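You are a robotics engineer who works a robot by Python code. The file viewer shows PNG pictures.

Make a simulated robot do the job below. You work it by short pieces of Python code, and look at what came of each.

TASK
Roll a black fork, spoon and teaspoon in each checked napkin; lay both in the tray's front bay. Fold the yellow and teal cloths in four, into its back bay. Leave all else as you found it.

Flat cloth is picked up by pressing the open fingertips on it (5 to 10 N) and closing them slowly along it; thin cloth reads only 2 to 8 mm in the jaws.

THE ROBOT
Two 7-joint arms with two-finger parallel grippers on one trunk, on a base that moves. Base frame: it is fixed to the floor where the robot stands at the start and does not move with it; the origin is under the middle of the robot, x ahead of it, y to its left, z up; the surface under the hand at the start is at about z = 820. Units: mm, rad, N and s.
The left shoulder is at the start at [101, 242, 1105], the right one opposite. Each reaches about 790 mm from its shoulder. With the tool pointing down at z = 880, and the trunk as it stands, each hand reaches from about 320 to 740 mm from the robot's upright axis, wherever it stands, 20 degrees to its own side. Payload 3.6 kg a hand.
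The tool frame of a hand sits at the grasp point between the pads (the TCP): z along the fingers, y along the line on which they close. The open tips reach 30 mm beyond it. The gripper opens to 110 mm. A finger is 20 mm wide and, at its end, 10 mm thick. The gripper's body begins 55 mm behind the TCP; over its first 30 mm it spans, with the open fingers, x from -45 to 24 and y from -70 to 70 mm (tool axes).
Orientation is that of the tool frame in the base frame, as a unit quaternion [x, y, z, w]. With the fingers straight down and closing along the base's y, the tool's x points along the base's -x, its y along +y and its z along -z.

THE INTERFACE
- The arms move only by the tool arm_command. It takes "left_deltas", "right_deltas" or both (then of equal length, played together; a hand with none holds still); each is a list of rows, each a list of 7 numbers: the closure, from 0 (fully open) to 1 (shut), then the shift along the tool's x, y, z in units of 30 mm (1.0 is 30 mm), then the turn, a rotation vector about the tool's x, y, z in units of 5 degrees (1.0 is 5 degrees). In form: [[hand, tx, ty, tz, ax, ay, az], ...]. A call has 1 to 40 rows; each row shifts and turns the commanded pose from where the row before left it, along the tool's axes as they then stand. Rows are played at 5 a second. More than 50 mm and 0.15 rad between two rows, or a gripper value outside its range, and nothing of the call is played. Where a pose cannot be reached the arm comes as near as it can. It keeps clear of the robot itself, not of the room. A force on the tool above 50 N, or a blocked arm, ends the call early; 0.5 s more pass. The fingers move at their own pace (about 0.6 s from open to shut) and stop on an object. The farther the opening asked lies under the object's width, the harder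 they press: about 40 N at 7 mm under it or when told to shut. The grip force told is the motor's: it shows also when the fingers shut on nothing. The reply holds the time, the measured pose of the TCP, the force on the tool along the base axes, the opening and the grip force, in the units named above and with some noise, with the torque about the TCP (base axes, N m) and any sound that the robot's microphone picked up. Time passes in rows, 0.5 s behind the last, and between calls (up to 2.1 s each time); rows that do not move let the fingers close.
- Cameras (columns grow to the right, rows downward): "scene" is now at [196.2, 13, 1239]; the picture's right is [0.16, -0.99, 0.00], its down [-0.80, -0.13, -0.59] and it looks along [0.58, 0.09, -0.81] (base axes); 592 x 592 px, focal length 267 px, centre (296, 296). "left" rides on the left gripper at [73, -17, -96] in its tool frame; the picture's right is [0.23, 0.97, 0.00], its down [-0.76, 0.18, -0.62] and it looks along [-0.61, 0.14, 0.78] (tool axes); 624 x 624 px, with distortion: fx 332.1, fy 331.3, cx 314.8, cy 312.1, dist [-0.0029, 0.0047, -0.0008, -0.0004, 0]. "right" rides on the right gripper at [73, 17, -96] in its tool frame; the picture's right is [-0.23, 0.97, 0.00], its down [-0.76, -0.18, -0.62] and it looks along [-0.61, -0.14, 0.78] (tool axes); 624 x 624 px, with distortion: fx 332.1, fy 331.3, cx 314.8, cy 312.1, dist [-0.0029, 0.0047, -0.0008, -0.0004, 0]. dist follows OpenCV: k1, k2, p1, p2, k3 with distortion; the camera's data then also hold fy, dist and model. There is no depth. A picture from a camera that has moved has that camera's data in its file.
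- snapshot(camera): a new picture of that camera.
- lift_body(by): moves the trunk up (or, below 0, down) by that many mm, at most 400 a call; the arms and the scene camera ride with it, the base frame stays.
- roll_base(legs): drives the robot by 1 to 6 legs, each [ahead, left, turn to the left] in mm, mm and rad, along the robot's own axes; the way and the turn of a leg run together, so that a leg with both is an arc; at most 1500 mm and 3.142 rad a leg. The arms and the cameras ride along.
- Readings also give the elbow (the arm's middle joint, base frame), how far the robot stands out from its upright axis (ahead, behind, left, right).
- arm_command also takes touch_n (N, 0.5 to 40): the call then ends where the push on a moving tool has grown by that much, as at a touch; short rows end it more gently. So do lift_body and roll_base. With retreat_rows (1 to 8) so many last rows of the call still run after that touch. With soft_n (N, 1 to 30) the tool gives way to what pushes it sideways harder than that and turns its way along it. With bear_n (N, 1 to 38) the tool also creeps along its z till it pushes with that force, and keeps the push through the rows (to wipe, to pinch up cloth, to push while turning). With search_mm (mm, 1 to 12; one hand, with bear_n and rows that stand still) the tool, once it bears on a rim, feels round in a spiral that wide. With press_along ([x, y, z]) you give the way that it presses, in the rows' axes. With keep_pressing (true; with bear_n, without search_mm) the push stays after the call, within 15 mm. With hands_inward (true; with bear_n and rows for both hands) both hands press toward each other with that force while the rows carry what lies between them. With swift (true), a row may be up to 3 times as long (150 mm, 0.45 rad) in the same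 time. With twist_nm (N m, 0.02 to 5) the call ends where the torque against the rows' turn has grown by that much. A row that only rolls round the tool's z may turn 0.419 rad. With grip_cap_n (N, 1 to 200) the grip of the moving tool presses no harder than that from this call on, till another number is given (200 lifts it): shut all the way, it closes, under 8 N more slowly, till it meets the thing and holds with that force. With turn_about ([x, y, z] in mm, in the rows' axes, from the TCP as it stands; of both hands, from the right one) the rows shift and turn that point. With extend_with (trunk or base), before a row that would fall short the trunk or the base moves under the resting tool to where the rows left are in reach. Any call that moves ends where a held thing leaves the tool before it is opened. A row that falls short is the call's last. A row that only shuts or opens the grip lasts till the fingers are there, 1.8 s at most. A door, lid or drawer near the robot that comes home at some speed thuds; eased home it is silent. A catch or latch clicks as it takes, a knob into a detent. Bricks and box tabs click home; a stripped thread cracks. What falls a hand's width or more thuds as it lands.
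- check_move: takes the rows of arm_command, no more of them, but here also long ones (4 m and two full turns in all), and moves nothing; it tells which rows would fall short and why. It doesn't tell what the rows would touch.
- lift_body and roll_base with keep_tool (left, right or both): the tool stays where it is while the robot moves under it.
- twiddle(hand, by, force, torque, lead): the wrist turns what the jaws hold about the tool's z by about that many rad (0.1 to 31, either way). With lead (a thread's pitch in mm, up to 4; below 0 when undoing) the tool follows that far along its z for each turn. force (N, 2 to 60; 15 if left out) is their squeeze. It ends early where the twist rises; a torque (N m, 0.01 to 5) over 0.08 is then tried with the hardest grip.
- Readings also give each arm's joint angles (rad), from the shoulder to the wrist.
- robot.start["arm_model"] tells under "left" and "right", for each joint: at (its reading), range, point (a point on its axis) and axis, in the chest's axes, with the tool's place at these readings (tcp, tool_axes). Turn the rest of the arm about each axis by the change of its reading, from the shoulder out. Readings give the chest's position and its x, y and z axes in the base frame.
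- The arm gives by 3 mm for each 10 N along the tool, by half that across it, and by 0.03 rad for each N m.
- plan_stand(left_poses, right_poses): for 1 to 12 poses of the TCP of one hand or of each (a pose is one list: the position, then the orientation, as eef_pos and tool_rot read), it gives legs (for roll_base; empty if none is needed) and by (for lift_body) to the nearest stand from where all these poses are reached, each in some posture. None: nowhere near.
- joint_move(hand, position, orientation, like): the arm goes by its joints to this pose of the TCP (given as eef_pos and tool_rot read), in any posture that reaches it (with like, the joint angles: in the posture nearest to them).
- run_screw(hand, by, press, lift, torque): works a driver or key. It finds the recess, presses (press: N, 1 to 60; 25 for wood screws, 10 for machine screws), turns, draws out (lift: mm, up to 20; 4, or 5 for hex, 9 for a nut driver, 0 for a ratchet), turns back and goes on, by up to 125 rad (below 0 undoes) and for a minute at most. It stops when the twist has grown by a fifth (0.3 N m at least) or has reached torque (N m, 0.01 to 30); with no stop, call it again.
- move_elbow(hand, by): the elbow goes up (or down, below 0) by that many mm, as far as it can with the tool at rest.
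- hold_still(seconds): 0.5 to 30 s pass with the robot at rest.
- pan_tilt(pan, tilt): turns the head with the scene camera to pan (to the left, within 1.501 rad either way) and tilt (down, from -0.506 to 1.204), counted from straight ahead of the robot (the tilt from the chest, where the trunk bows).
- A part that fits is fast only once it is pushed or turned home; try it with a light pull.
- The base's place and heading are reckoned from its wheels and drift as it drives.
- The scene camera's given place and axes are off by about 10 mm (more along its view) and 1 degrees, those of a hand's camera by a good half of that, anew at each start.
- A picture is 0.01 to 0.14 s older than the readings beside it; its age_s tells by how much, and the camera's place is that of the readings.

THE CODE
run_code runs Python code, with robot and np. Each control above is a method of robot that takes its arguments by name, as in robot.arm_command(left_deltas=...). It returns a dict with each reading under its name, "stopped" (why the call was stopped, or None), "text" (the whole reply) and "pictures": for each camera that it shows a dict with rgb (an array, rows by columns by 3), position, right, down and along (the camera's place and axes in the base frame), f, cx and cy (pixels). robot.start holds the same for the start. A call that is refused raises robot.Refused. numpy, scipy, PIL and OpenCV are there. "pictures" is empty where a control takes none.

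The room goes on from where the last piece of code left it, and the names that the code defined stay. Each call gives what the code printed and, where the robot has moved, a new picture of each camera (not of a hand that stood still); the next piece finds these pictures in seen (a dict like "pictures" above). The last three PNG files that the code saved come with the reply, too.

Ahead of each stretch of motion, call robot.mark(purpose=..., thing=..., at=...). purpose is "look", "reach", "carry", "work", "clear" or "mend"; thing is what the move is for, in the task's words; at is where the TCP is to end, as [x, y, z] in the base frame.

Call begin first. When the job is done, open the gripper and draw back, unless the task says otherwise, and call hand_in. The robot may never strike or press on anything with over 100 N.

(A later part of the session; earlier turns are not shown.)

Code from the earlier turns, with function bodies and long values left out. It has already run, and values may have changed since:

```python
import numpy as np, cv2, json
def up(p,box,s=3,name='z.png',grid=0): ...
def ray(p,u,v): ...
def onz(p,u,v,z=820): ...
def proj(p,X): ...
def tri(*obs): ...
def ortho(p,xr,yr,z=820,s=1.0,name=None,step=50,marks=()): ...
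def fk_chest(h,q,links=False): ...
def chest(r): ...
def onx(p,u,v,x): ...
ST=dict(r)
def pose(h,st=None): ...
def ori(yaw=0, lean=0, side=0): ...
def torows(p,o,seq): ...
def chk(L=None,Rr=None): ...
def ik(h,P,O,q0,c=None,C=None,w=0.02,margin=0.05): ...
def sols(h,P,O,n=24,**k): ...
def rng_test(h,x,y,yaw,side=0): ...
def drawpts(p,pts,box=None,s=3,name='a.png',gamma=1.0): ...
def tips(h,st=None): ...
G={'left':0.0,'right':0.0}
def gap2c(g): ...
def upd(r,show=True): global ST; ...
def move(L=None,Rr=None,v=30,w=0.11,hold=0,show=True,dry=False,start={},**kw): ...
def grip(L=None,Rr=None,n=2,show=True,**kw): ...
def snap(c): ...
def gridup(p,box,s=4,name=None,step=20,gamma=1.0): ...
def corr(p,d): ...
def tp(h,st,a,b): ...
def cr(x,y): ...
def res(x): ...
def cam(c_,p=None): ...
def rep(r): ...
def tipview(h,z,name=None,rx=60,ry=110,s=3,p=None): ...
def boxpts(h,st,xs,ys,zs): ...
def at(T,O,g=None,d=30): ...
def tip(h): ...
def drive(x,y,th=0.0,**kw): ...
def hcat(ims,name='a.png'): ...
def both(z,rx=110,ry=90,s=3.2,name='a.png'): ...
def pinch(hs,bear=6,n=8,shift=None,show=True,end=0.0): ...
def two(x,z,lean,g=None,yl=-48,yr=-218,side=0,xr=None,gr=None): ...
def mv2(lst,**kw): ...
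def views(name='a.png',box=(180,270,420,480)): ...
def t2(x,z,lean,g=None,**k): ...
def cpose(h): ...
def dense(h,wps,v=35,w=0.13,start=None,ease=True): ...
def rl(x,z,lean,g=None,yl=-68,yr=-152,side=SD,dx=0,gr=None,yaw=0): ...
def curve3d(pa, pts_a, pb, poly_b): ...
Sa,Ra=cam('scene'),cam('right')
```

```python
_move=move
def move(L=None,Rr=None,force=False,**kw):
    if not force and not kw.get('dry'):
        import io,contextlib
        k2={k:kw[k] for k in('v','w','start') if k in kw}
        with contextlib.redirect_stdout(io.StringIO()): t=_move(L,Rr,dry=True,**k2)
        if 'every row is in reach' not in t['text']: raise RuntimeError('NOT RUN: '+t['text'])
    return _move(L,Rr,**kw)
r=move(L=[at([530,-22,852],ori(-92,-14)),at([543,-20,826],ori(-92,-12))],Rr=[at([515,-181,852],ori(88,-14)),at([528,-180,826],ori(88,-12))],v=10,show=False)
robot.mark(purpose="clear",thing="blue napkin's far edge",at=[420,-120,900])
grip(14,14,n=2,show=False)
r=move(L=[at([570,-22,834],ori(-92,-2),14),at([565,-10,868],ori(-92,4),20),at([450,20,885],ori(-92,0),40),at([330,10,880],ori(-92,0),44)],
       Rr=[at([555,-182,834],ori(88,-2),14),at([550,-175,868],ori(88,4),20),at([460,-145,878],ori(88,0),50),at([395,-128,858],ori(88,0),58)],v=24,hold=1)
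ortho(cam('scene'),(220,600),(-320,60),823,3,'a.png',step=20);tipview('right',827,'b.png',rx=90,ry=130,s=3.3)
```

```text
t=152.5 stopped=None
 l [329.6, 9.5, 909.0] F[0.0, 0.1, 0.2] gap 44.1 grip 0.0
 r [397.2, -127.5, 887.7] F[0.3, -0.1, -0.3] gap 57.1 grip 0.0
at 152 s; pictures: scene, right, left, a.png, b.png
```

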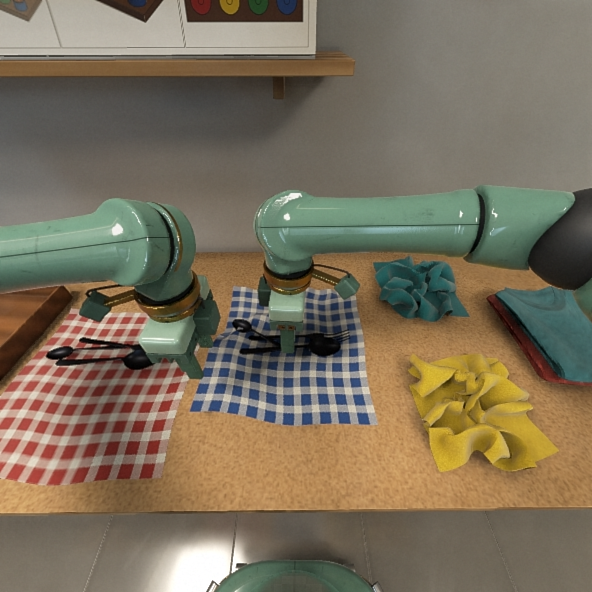

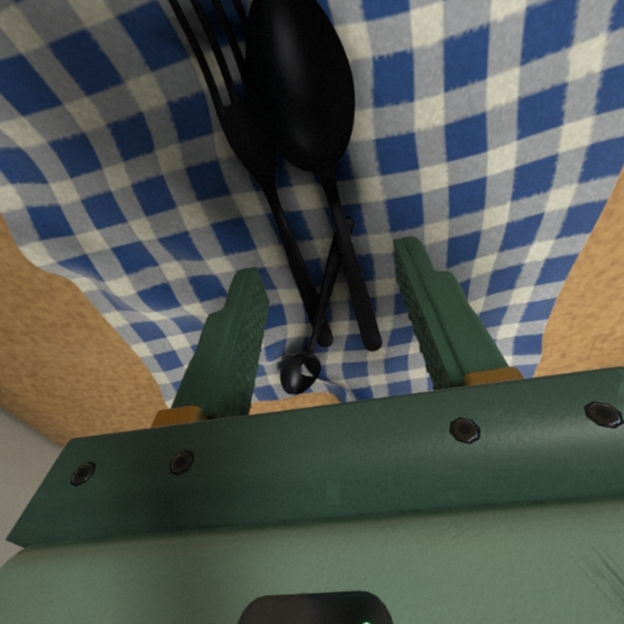

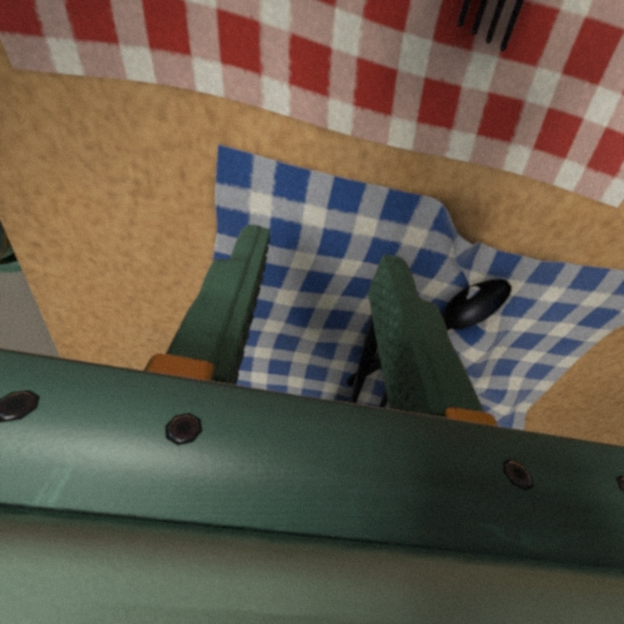

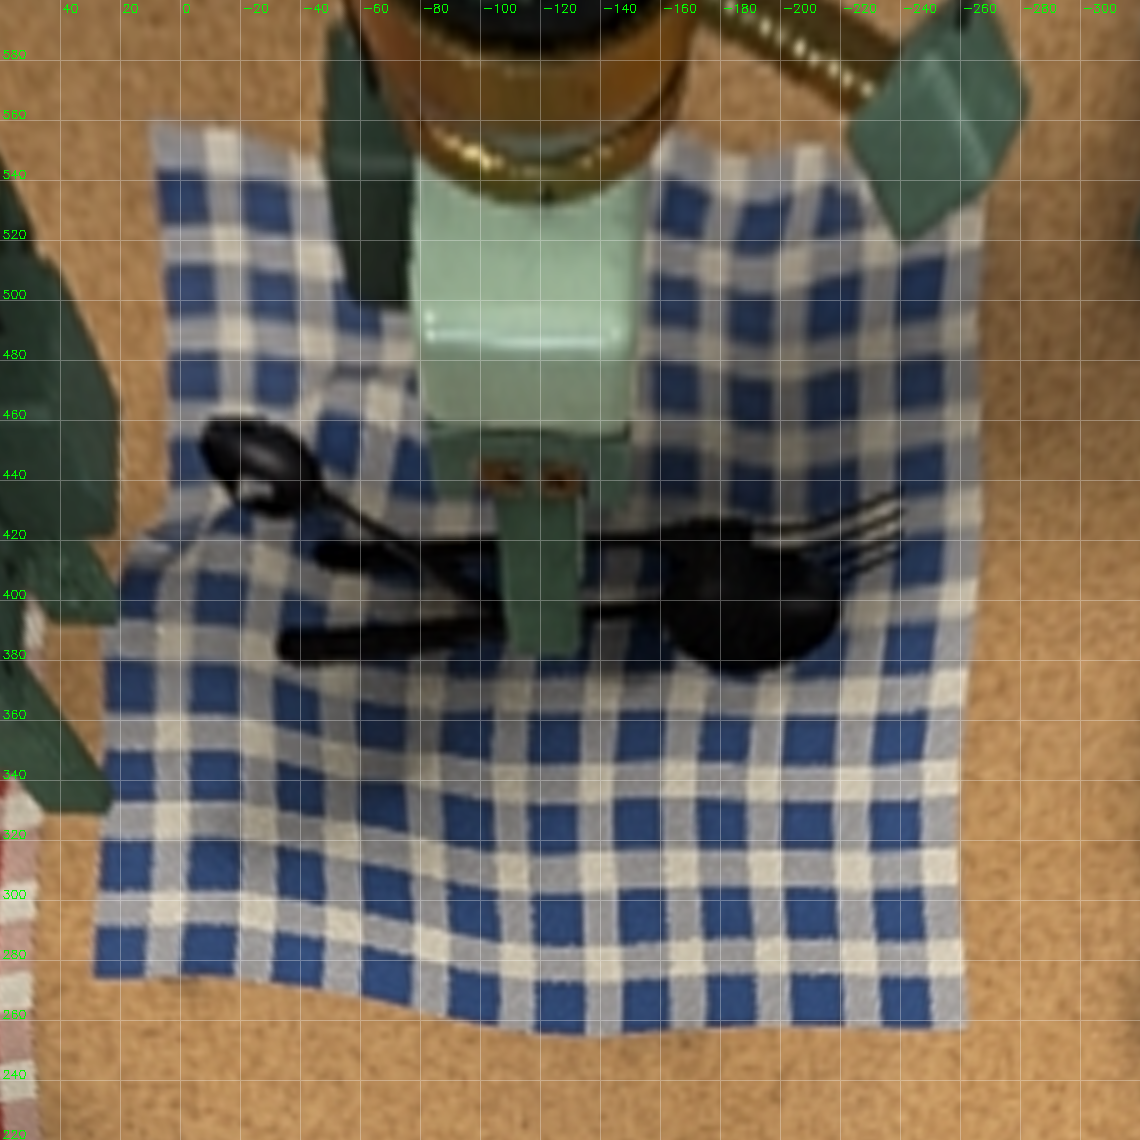

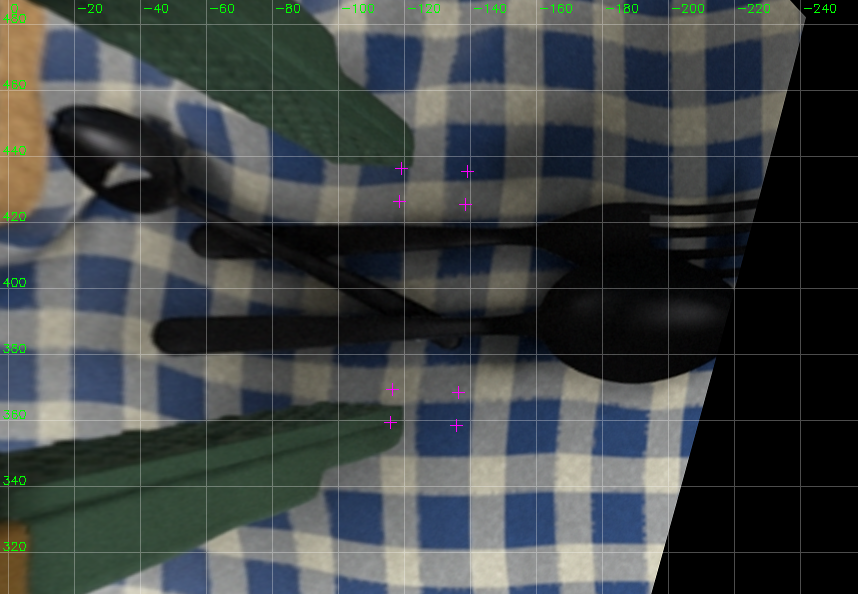

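```python
robot.mark(purpose="mend",thing="teaspoon on the blue napkin",at=[422,-62,872])
r=move(L=[at([390,-20,878],ori(-105,0),24),at([422,-62,846],ori(-117,-3),16)],Rr=[at([390,-195,872],ori(88,0),58),at([385,-215,872],ori(88,0),58)],v=22,hold=1)
tipview('left',830,'a.png',rx=70,ry=90,s=5)
```

```text
t=154.2 stopped=None
 l [424.0, -62.2, 876.3] F[0.0, 0.1, 0.3] gap 15.9 grip 0.0
 r [385.1, -214.4, 902.1] F[0.2, -0.1, -0.3] gap 57.1 grip 0.2
at 154 s; pictures: scene, right, left, a.png
```

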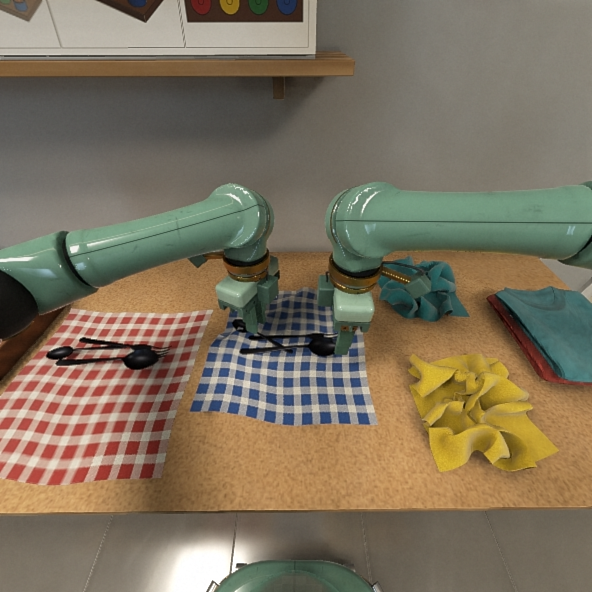

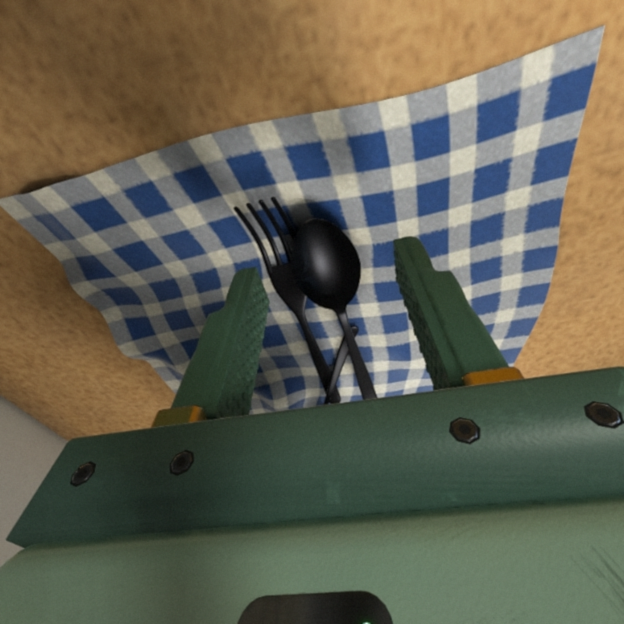

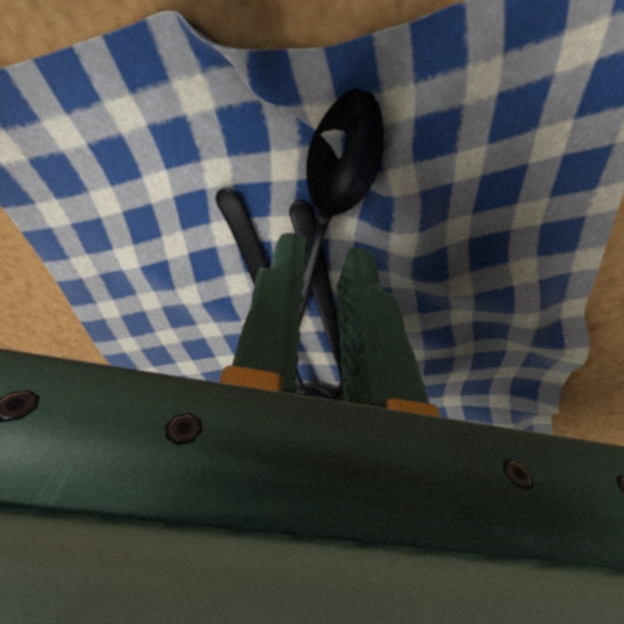

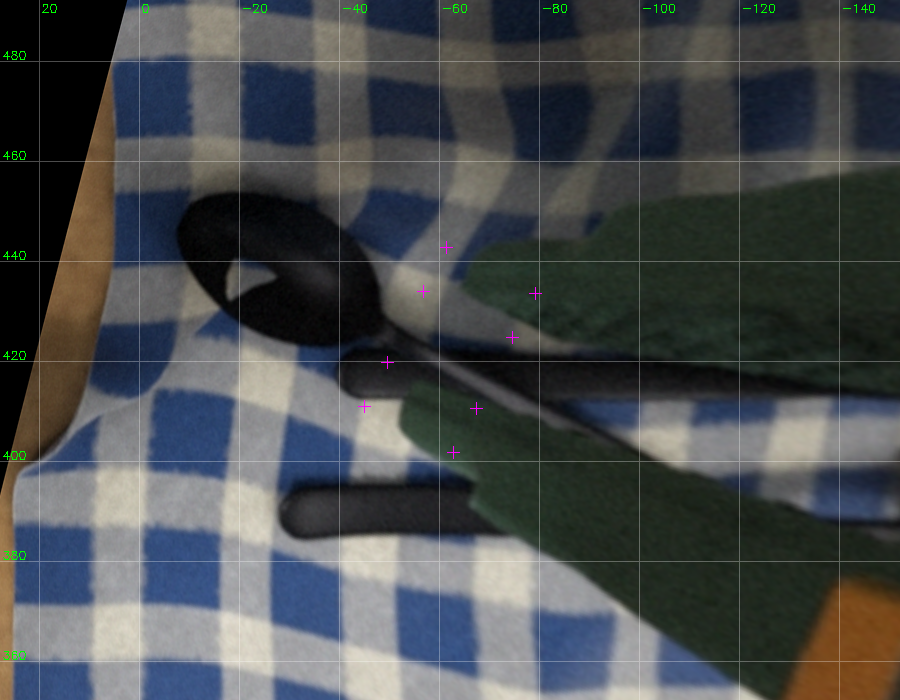

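```python
r=move(L=[at([420.5,-61,826.5],ori(-117,-3),16)],v=6,touch_n=2.5)
r=grip(L=0,n=4)
if 1.5<ST['left_finger_gap']<7:
    r=move(L=[at([432,-40,831],ori(-117,0)),at([440,-36,856],ori(-115,20)),at([452,-40,872],ori(-110,42))],v=10,hold=1)
```

```text
t=155.4 stopped=None
 l [422.1, -61.3, 856.9] F[-0.1, 0.2, 0.2] gap 15.9 grip 0.0
 r [385.3, -214.4, 902.0] F[0.2, -0.2, -0.2] gap 57.1 grip 0.0
t=156.8 stopped=None
 l [421.7, -61.3, 856.9] F[-0.1, 0.1, 0.1] gap 4.6 grip 20.4
 r [385.2, -214.4, 902.0] F[0.2, -0.1, -0.2] gap 57.1 grip 0.0
t=159.7 stopped=None
 l [432.4, -39.9, 893.1] F[-0.3, 0.4, -0.3] gap 4.6 grip 20.7
 r [385.2, -214.3, 902.0] F[0.3, -0.2, -0.2] gap 57.1 grip 0.0
at 160 s; pictures: scene, left
```

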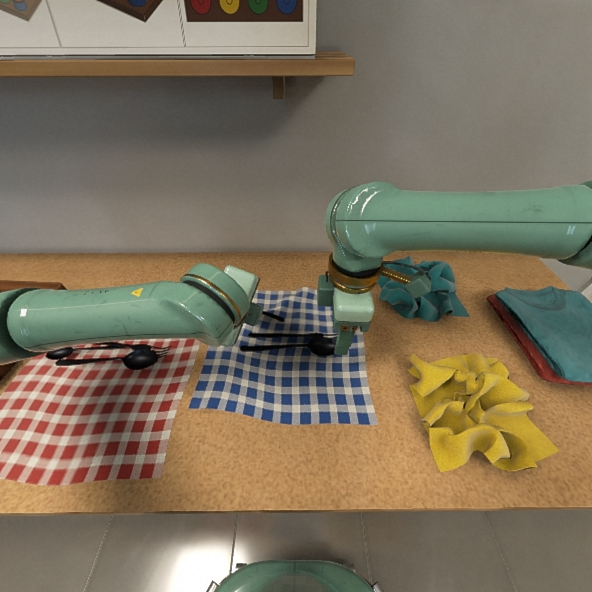

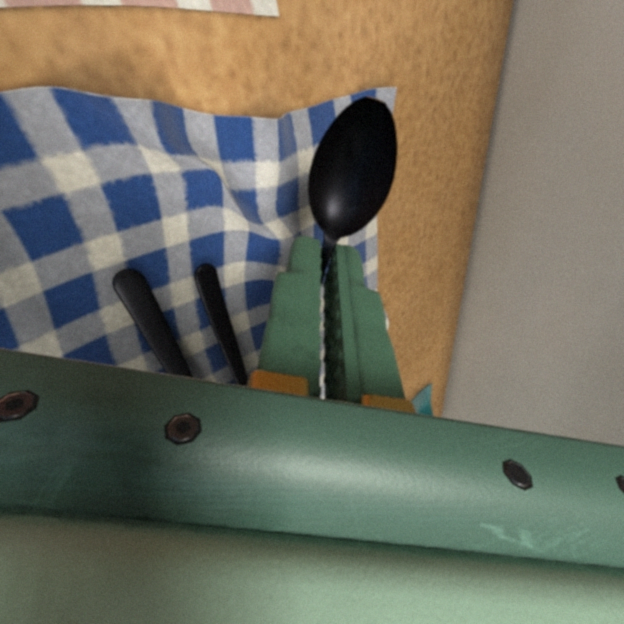

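```python
robot.mark(purpose="mend",thing="fork and spoon on the blue napkin",at=[385,-140,854])
r=move(L=[at([430,0,878],ori(-100,20)),at([410,5,878],ori(-92,0))],Rr=[at([398,-143,858],ori(89,0),54),at([401,-140,824],ori(89,0),54)],v=14,show=False)
r=move(Rr=[at([384,-140,824],ori(89,0),26)],v=2.2,hold=2)
r=move(Rr=[at([384,-140,834],ori(89,0),34),at([360,-175,868],ori(89,0),44),at([305,-212,862],ori(89,0),46)],v=18,hold=1)
ortho(cam('scene'),(220,600),(-320,60),824,3,'a.png',step=20)
```

```text
t=164.0 stopped=None
 l [410.9, 5.3, 908.5] F[0.0, 0.2, -0.2] gap 4.6 grip 20.7
 r [383.7, -139.5, 854.7] F[0.4, -0.3, -0.2] gap 26.1 grip 0.1
t=166.3 stopped=None
 l [410.9, 5.3, 908.5] F[-0.1, 0.2, -0.1] gap 4.6 grip 21.0
 r [305.3, -212.4, 891.1] F[0.3, -0.3, -0.3] gap 44.1 grip 0.0
at 166 s; pictures: scene, right, left, a.png
```

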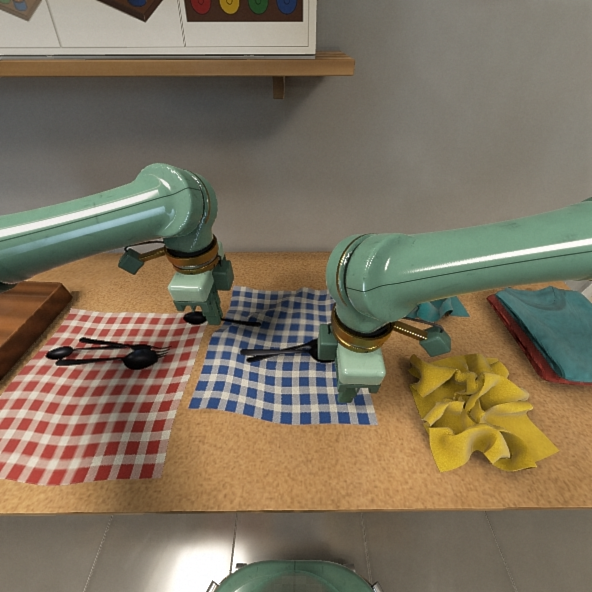

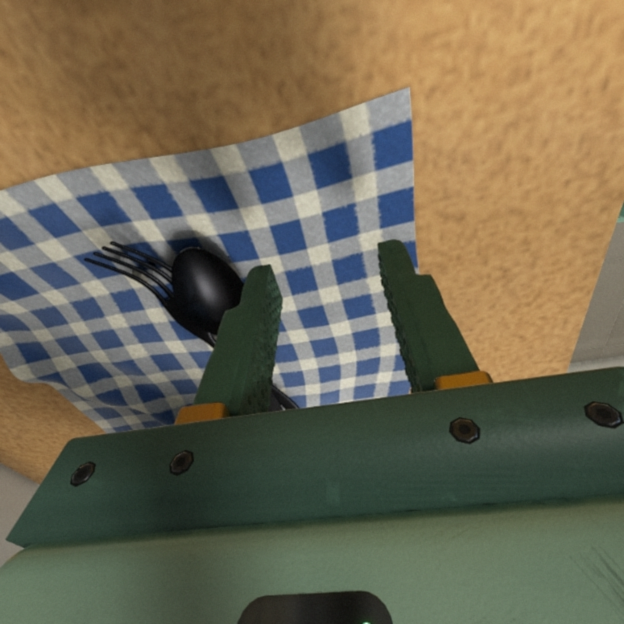

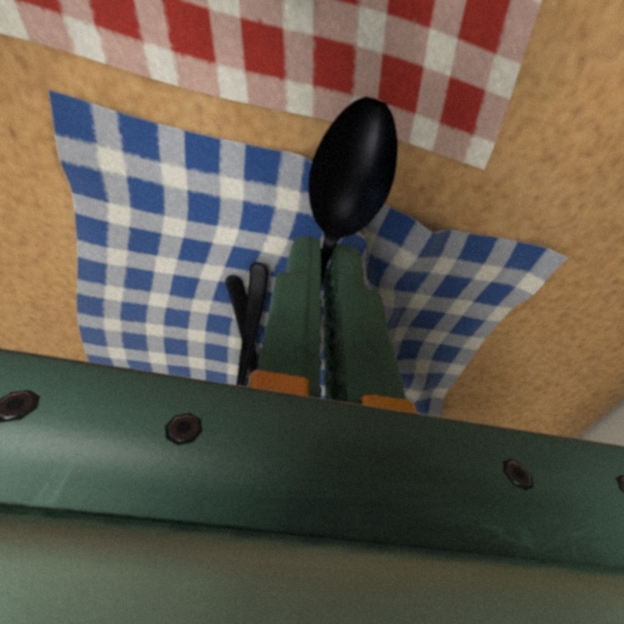

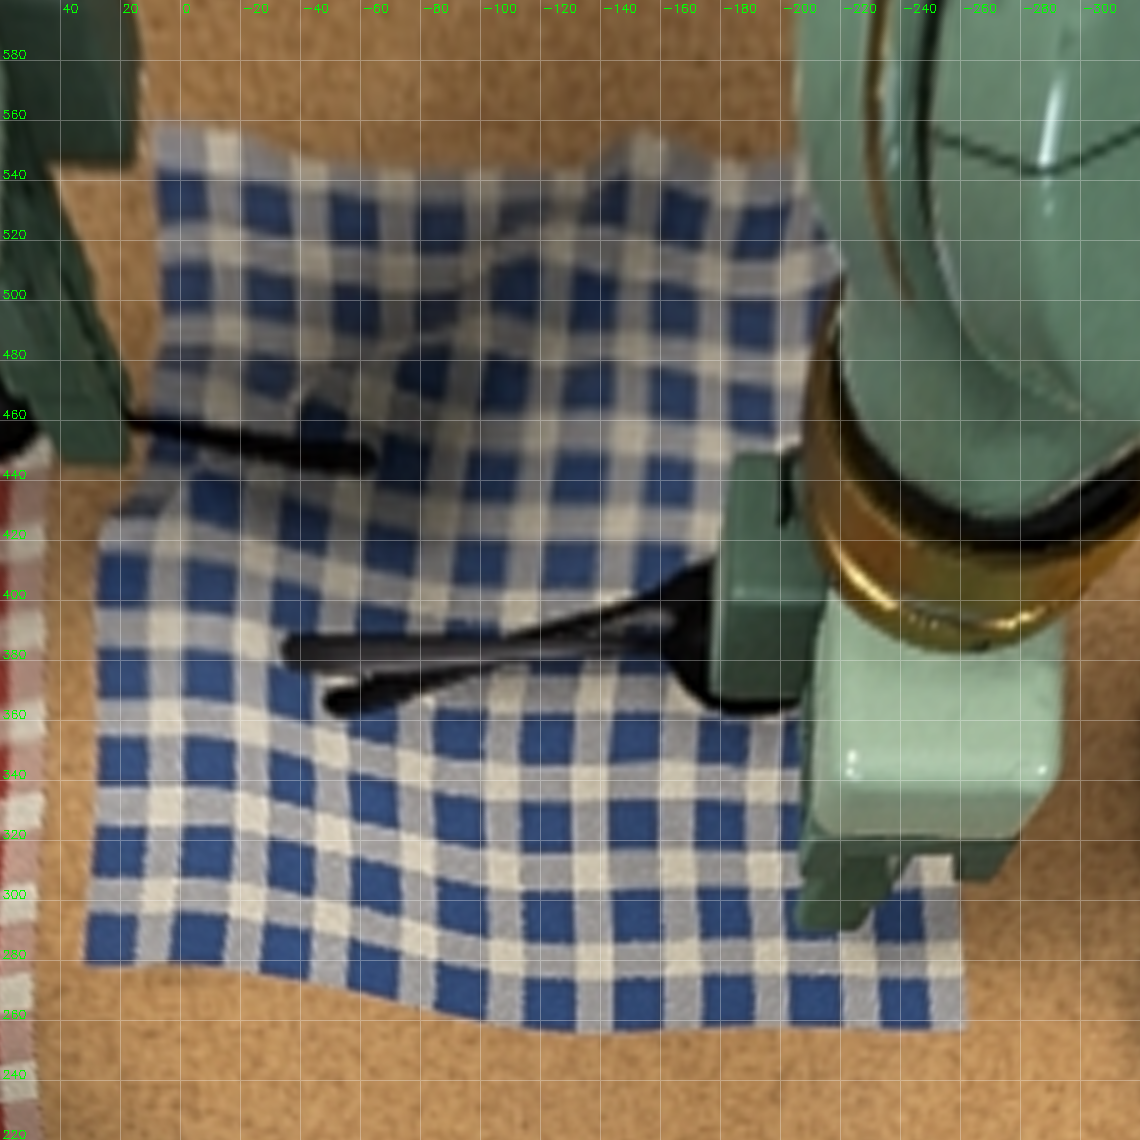

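```python
r=move(Rr=[at([400,-222,866],ori(90,0),20),at([452,-229,856],ori(90,0),0),at([452,-229,825],ori(90,0),0)],v=22,show=False)
r=move(Rr=[at([418,-229,825],ori(90,0),0)],v=6,show=False)
r=move(Rr=[at([423,-229,850],ori(90,0),0),at([380,-222,872],ori(89,0),30),at([290,-212,858],ori(89,0),44)],v=22,hold=1)
ortho(cam('scene'),(220,600),(-320,60),824,3,'a.png',step=20)
```

```text
t=172.6 stopped=None
 l [410.8, 5.3, 908.5] F[0.0, 0.4, -0.2] gap 4.6 grip 21.3
 r [289.5, -211.8, 888.3] F[0.2, -0.1, -0.2] gap 44.7 grip 0.0
at 173 s; pictures: scene, right, a.png
```

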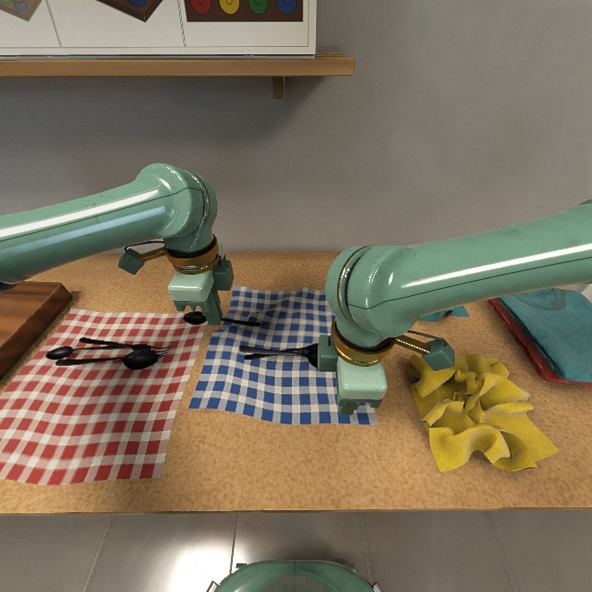

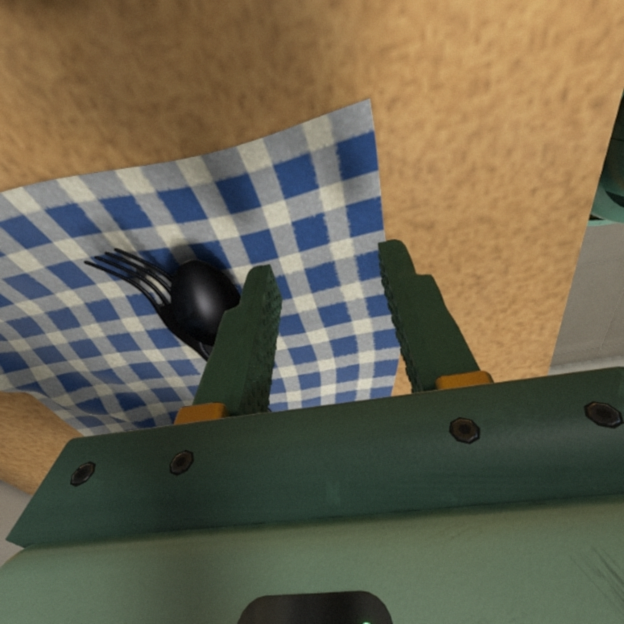

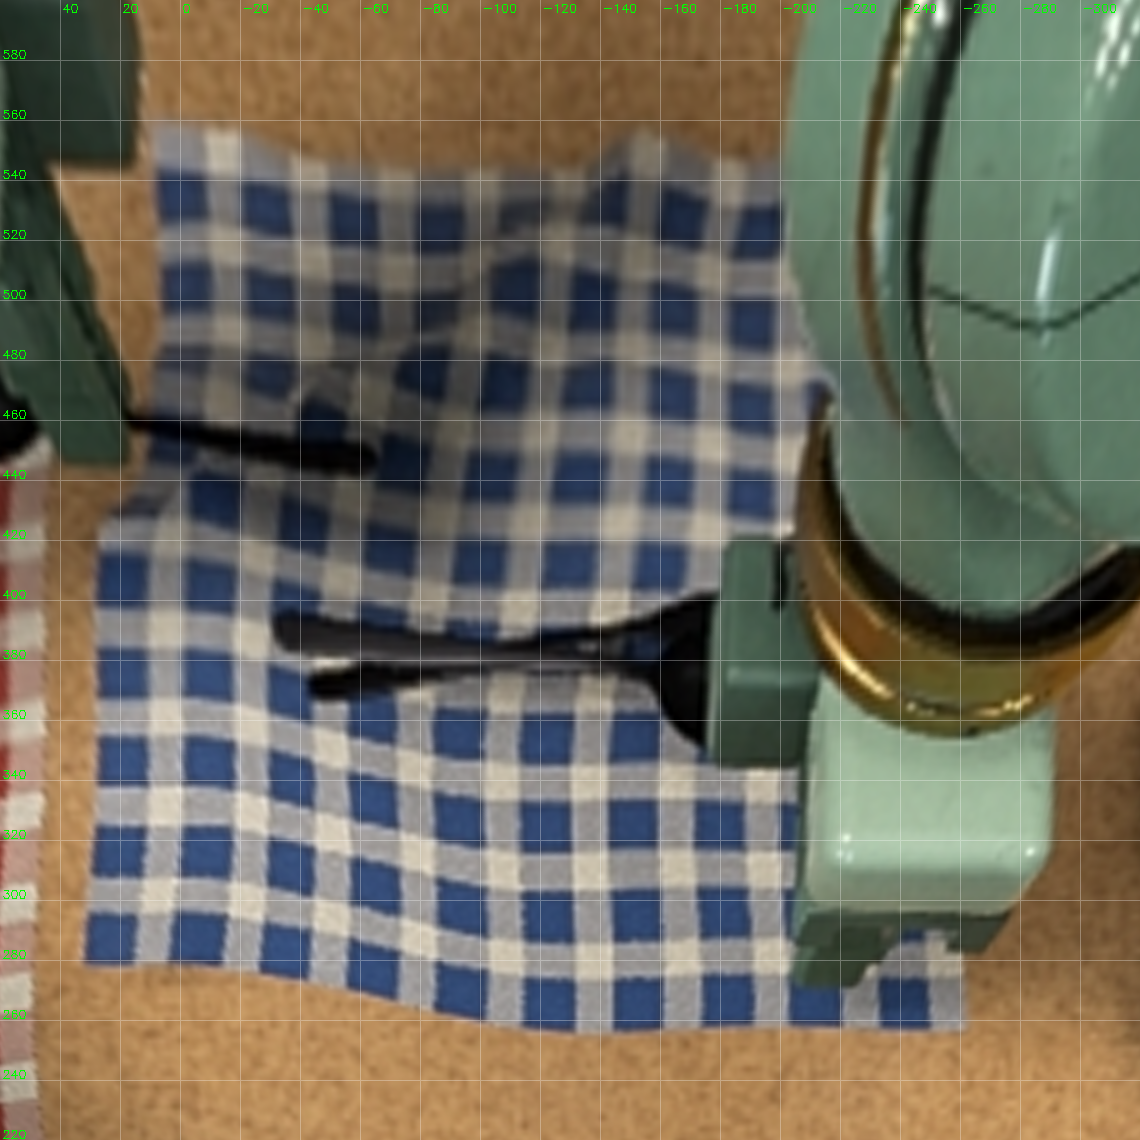

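```python
robot.mark(purpose="carry",thing="teaspoon onto the blue napkin",at=[398,-84,859])
r=move(L=[at([400,-76,856],ori(-94,0)),at([398,-84,829.5],ori(-94,0))],v=14,show=False)
grip(L=12,n=1,show=False)
robot.mark(purpose="reach",thing="front edge of the blue napkin",at=[303,-38,868])
r=move(L=[at([397,-82,852],ori(-94,0),14),at([345,-55,868],ori(-94,0),40),at([303,-38,838],ori(-95,0),44)],Rr=[at([288,-211,852],ori(89,0),44),at([287,-210,845],ori(89,0),44),at([286,-208,838],ori(90,0),44)],v=20,hold=1)
both(821,rx=130,ry=100,s=2.9)
```

```text
t=177.5 stopped=None
 l [302.8, -37.3, 867.9] F[0.0, 0.3, 0.3] gap 44.7 grip 0.1
 r [286.2, -207.7, 868.0] F[0.2, -0.2, -0.3] gap 44.7 grip 0.0
at 178 s; pictures: scene, right, left, a.png
```

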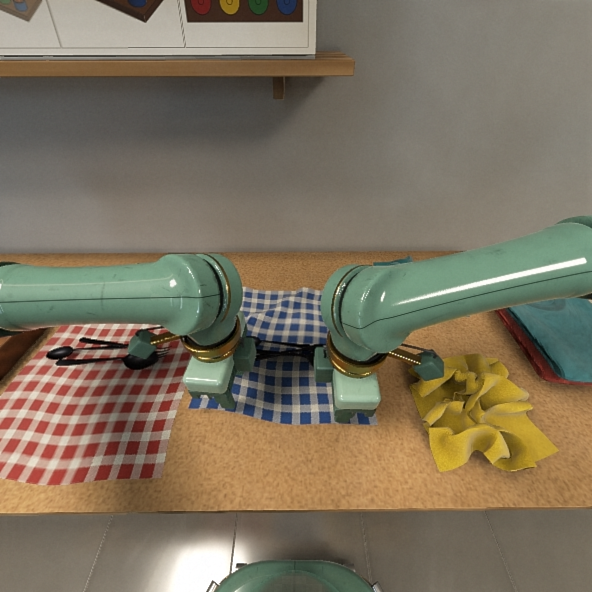

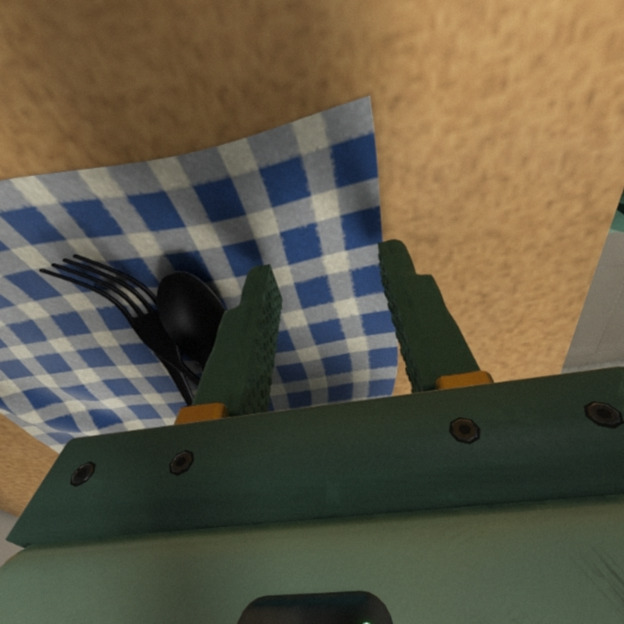

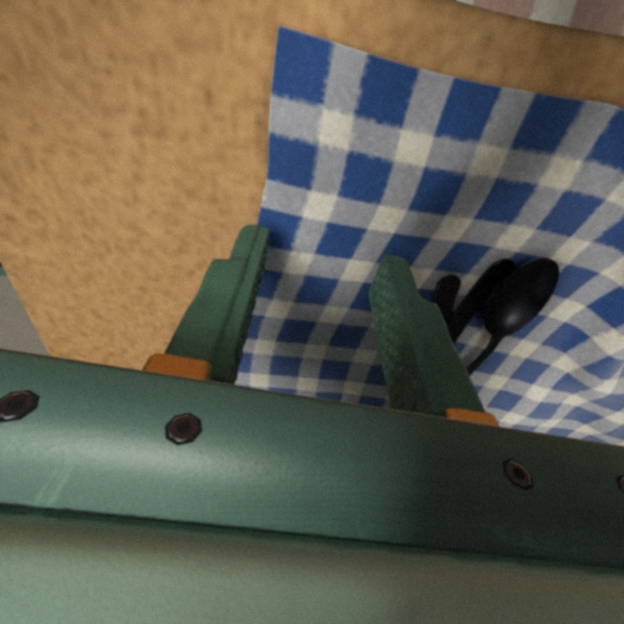

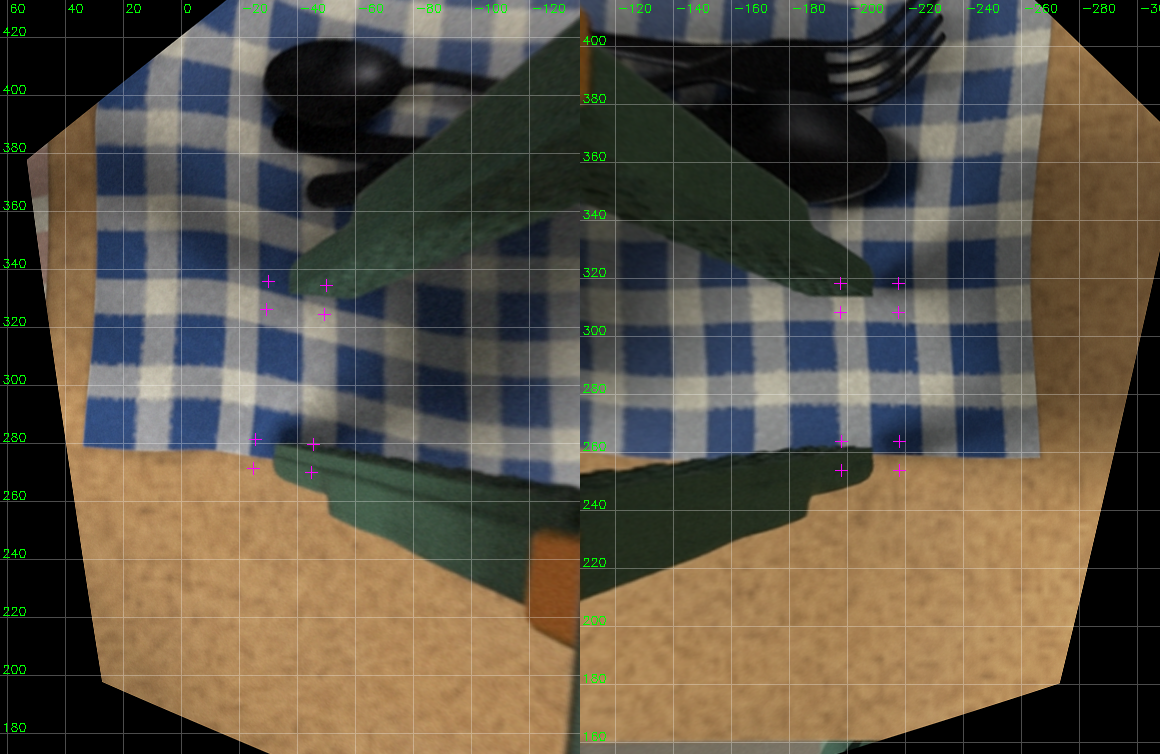

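```python
r=move(L=[at([303,-37,822],ori(-95,0))],Rr=[at([287,-208,822],ori(90,0))],v=8,show=False)
robot.mark(purpose="work",thing="pinch the blue napkin's edge",at=[309,-37,849])
r=pinch(['left','right'],8,9,[6,0,0])
```

```text
t=182.5 stopped=None
 l [307.7, -37.4, 849.8] F[-3.1, -0.9, 6.2] gap 2.0 grip 20.5
 r [292.1, -207.8, 849.3] F[-2.6, 1.4, 7.8] gap 2.0 grip 20.4
at 183 s; pictures: scene, right, left
```

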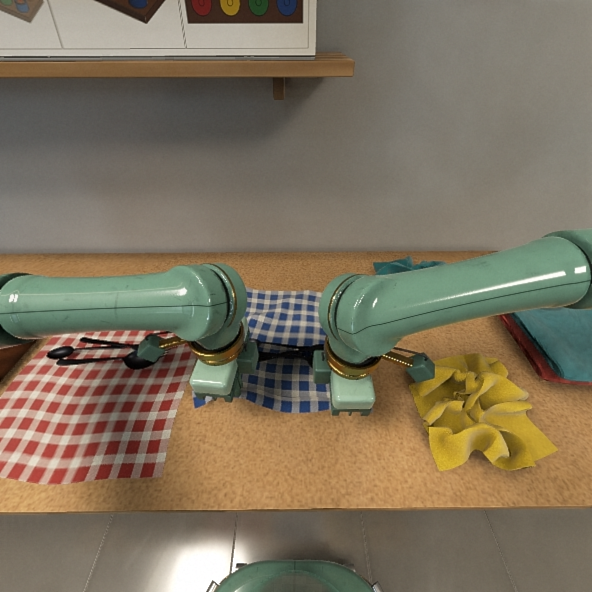

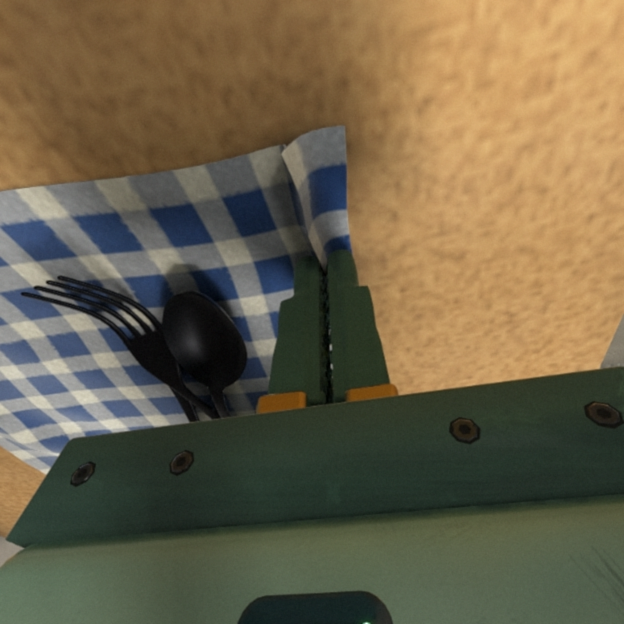

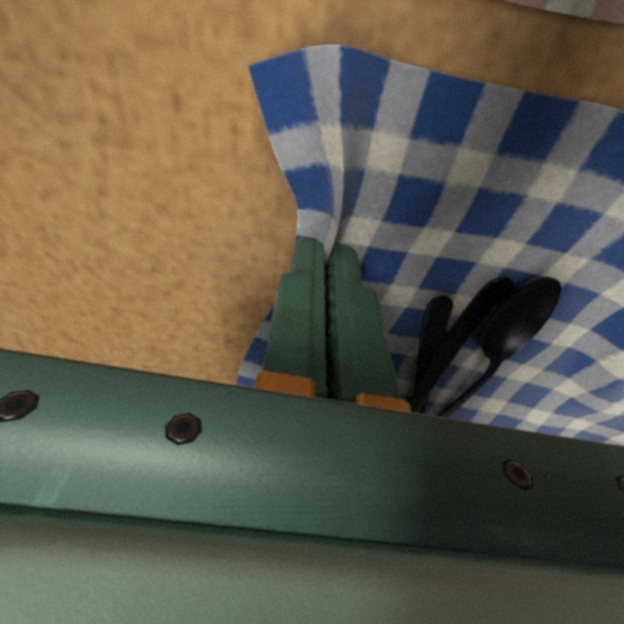

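```python
robot.mark(purpose="work",thing="turn the blue napkin's edge over the cutlery",at=[427,-42,867])
r=move(L=[at([314,-38,850],ori(-94,-3)),at([345,-39,871],ori(-94,-12)),at([385,-41,864],ori(-93,-26)),at([410,-42,843],ori(-93,-36))],
       Rr=[at([298,-208,850],ori(89,-3)),at([330,-209,871],ori(88,-12)),at([374,-211,866],ori(87,-26)),at([402,-212,846],ori(87,-36))],v=12,hold=1)
views(box=(170,270,410,450))
```

```text
t=186.0 stopped=None
 l [429.2, -42.2, 866.6] F[0.3, 0.2, 0.8] gap 2.0 grip 20.0
 r [421.4, -212.2, 869.4] F[-0.9, -0.1, -0.9] gap 2.0 grip 20.2
at 186 s; pictures: scene, right, left, a.png
```

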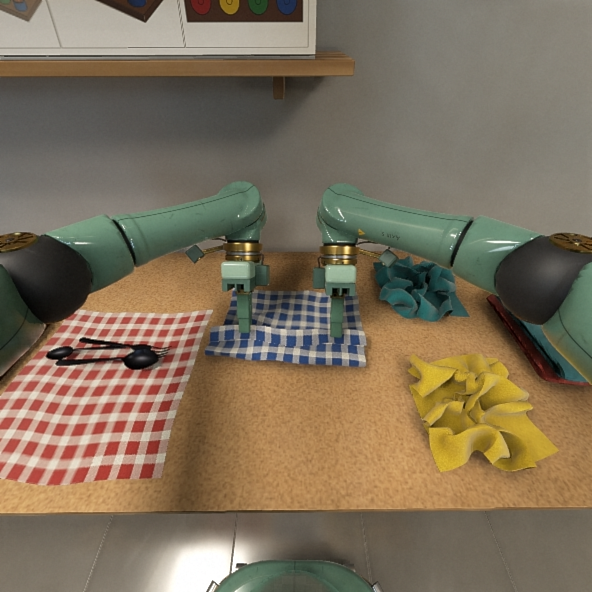

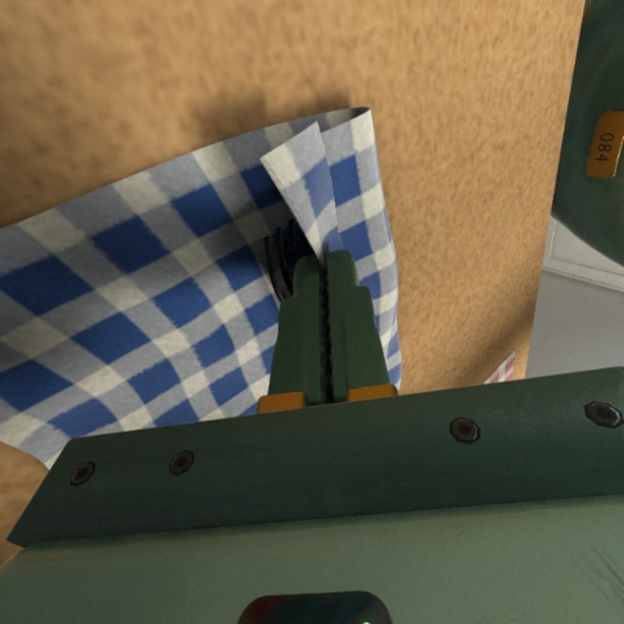

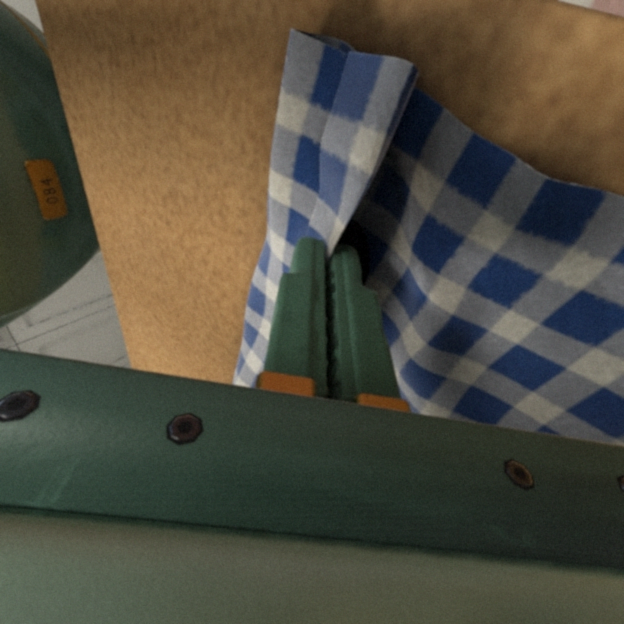

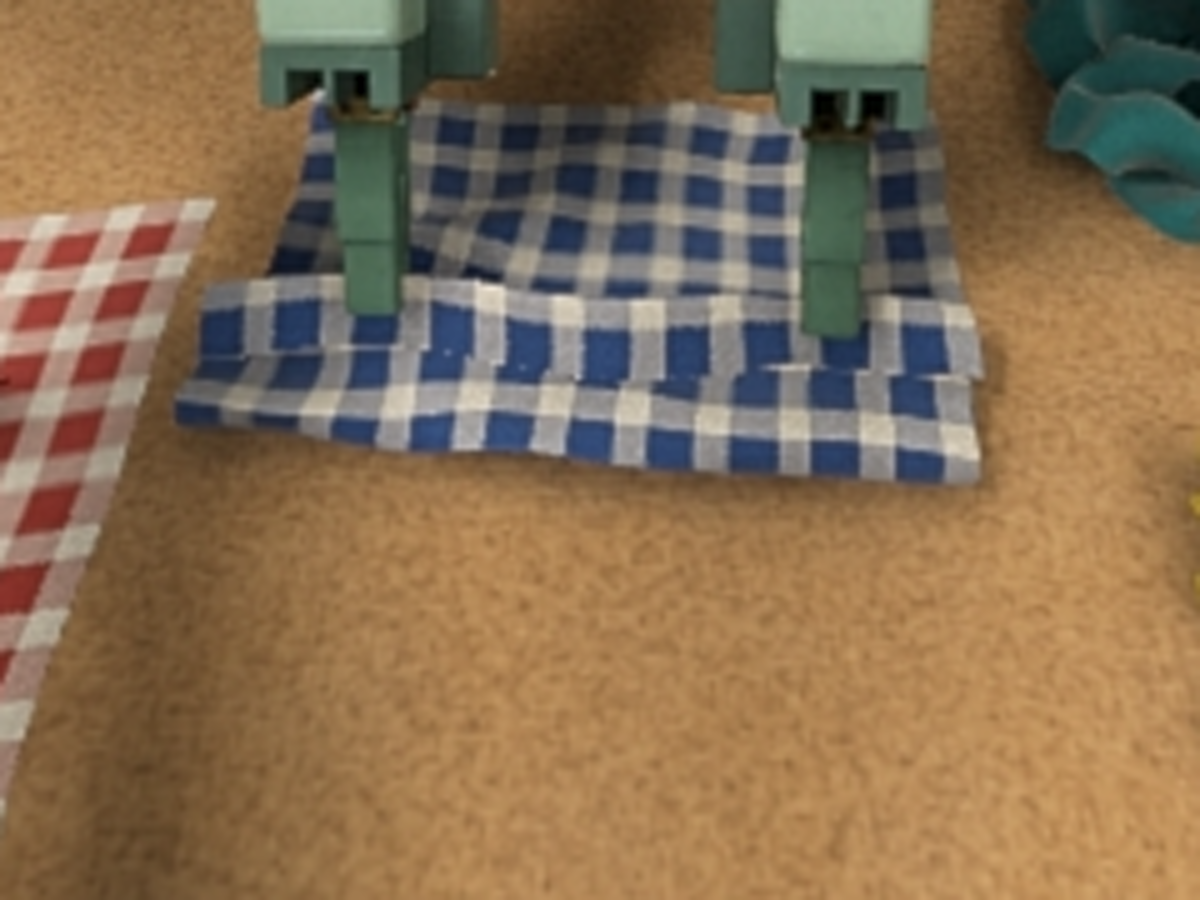

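```python
r=move(L=[at([428,-42,839],ori(-93,-36))],Rr=[at([424,-212,842],ori(87,-36))],v=7,show=False)
robot.mark(purpose="clear",thing="blue napkin's edge",at=[400,-68,900])
grip(14,14,n=2,show=False)
r=mv2([rl(440,858,-32,20,-43,-210,0,dx=2),rl(425,876,-14,44,-55,-185,6,dx=2),rl(398,872,0,62,dx=3)],v=18,hold=1)
ortho(cam('scene'),(300,600),(-320,60),832,3,'a.png',step=20);both(832,rx=100,ry=150,s=2.1,name='b.png')
```

```text
t=189.8 stopped=None
 l [401.1, -61.6, 902.1] F[0.1, 0.4, 0.1] gap 62.1 grip 0.1
 r [395.0, -159.2, 902.3] F[0.0, -0.8, -0.4] gap 62.1 grip 0.0
at 190 s; pictures: scene, right, left, a.png, b.png
```

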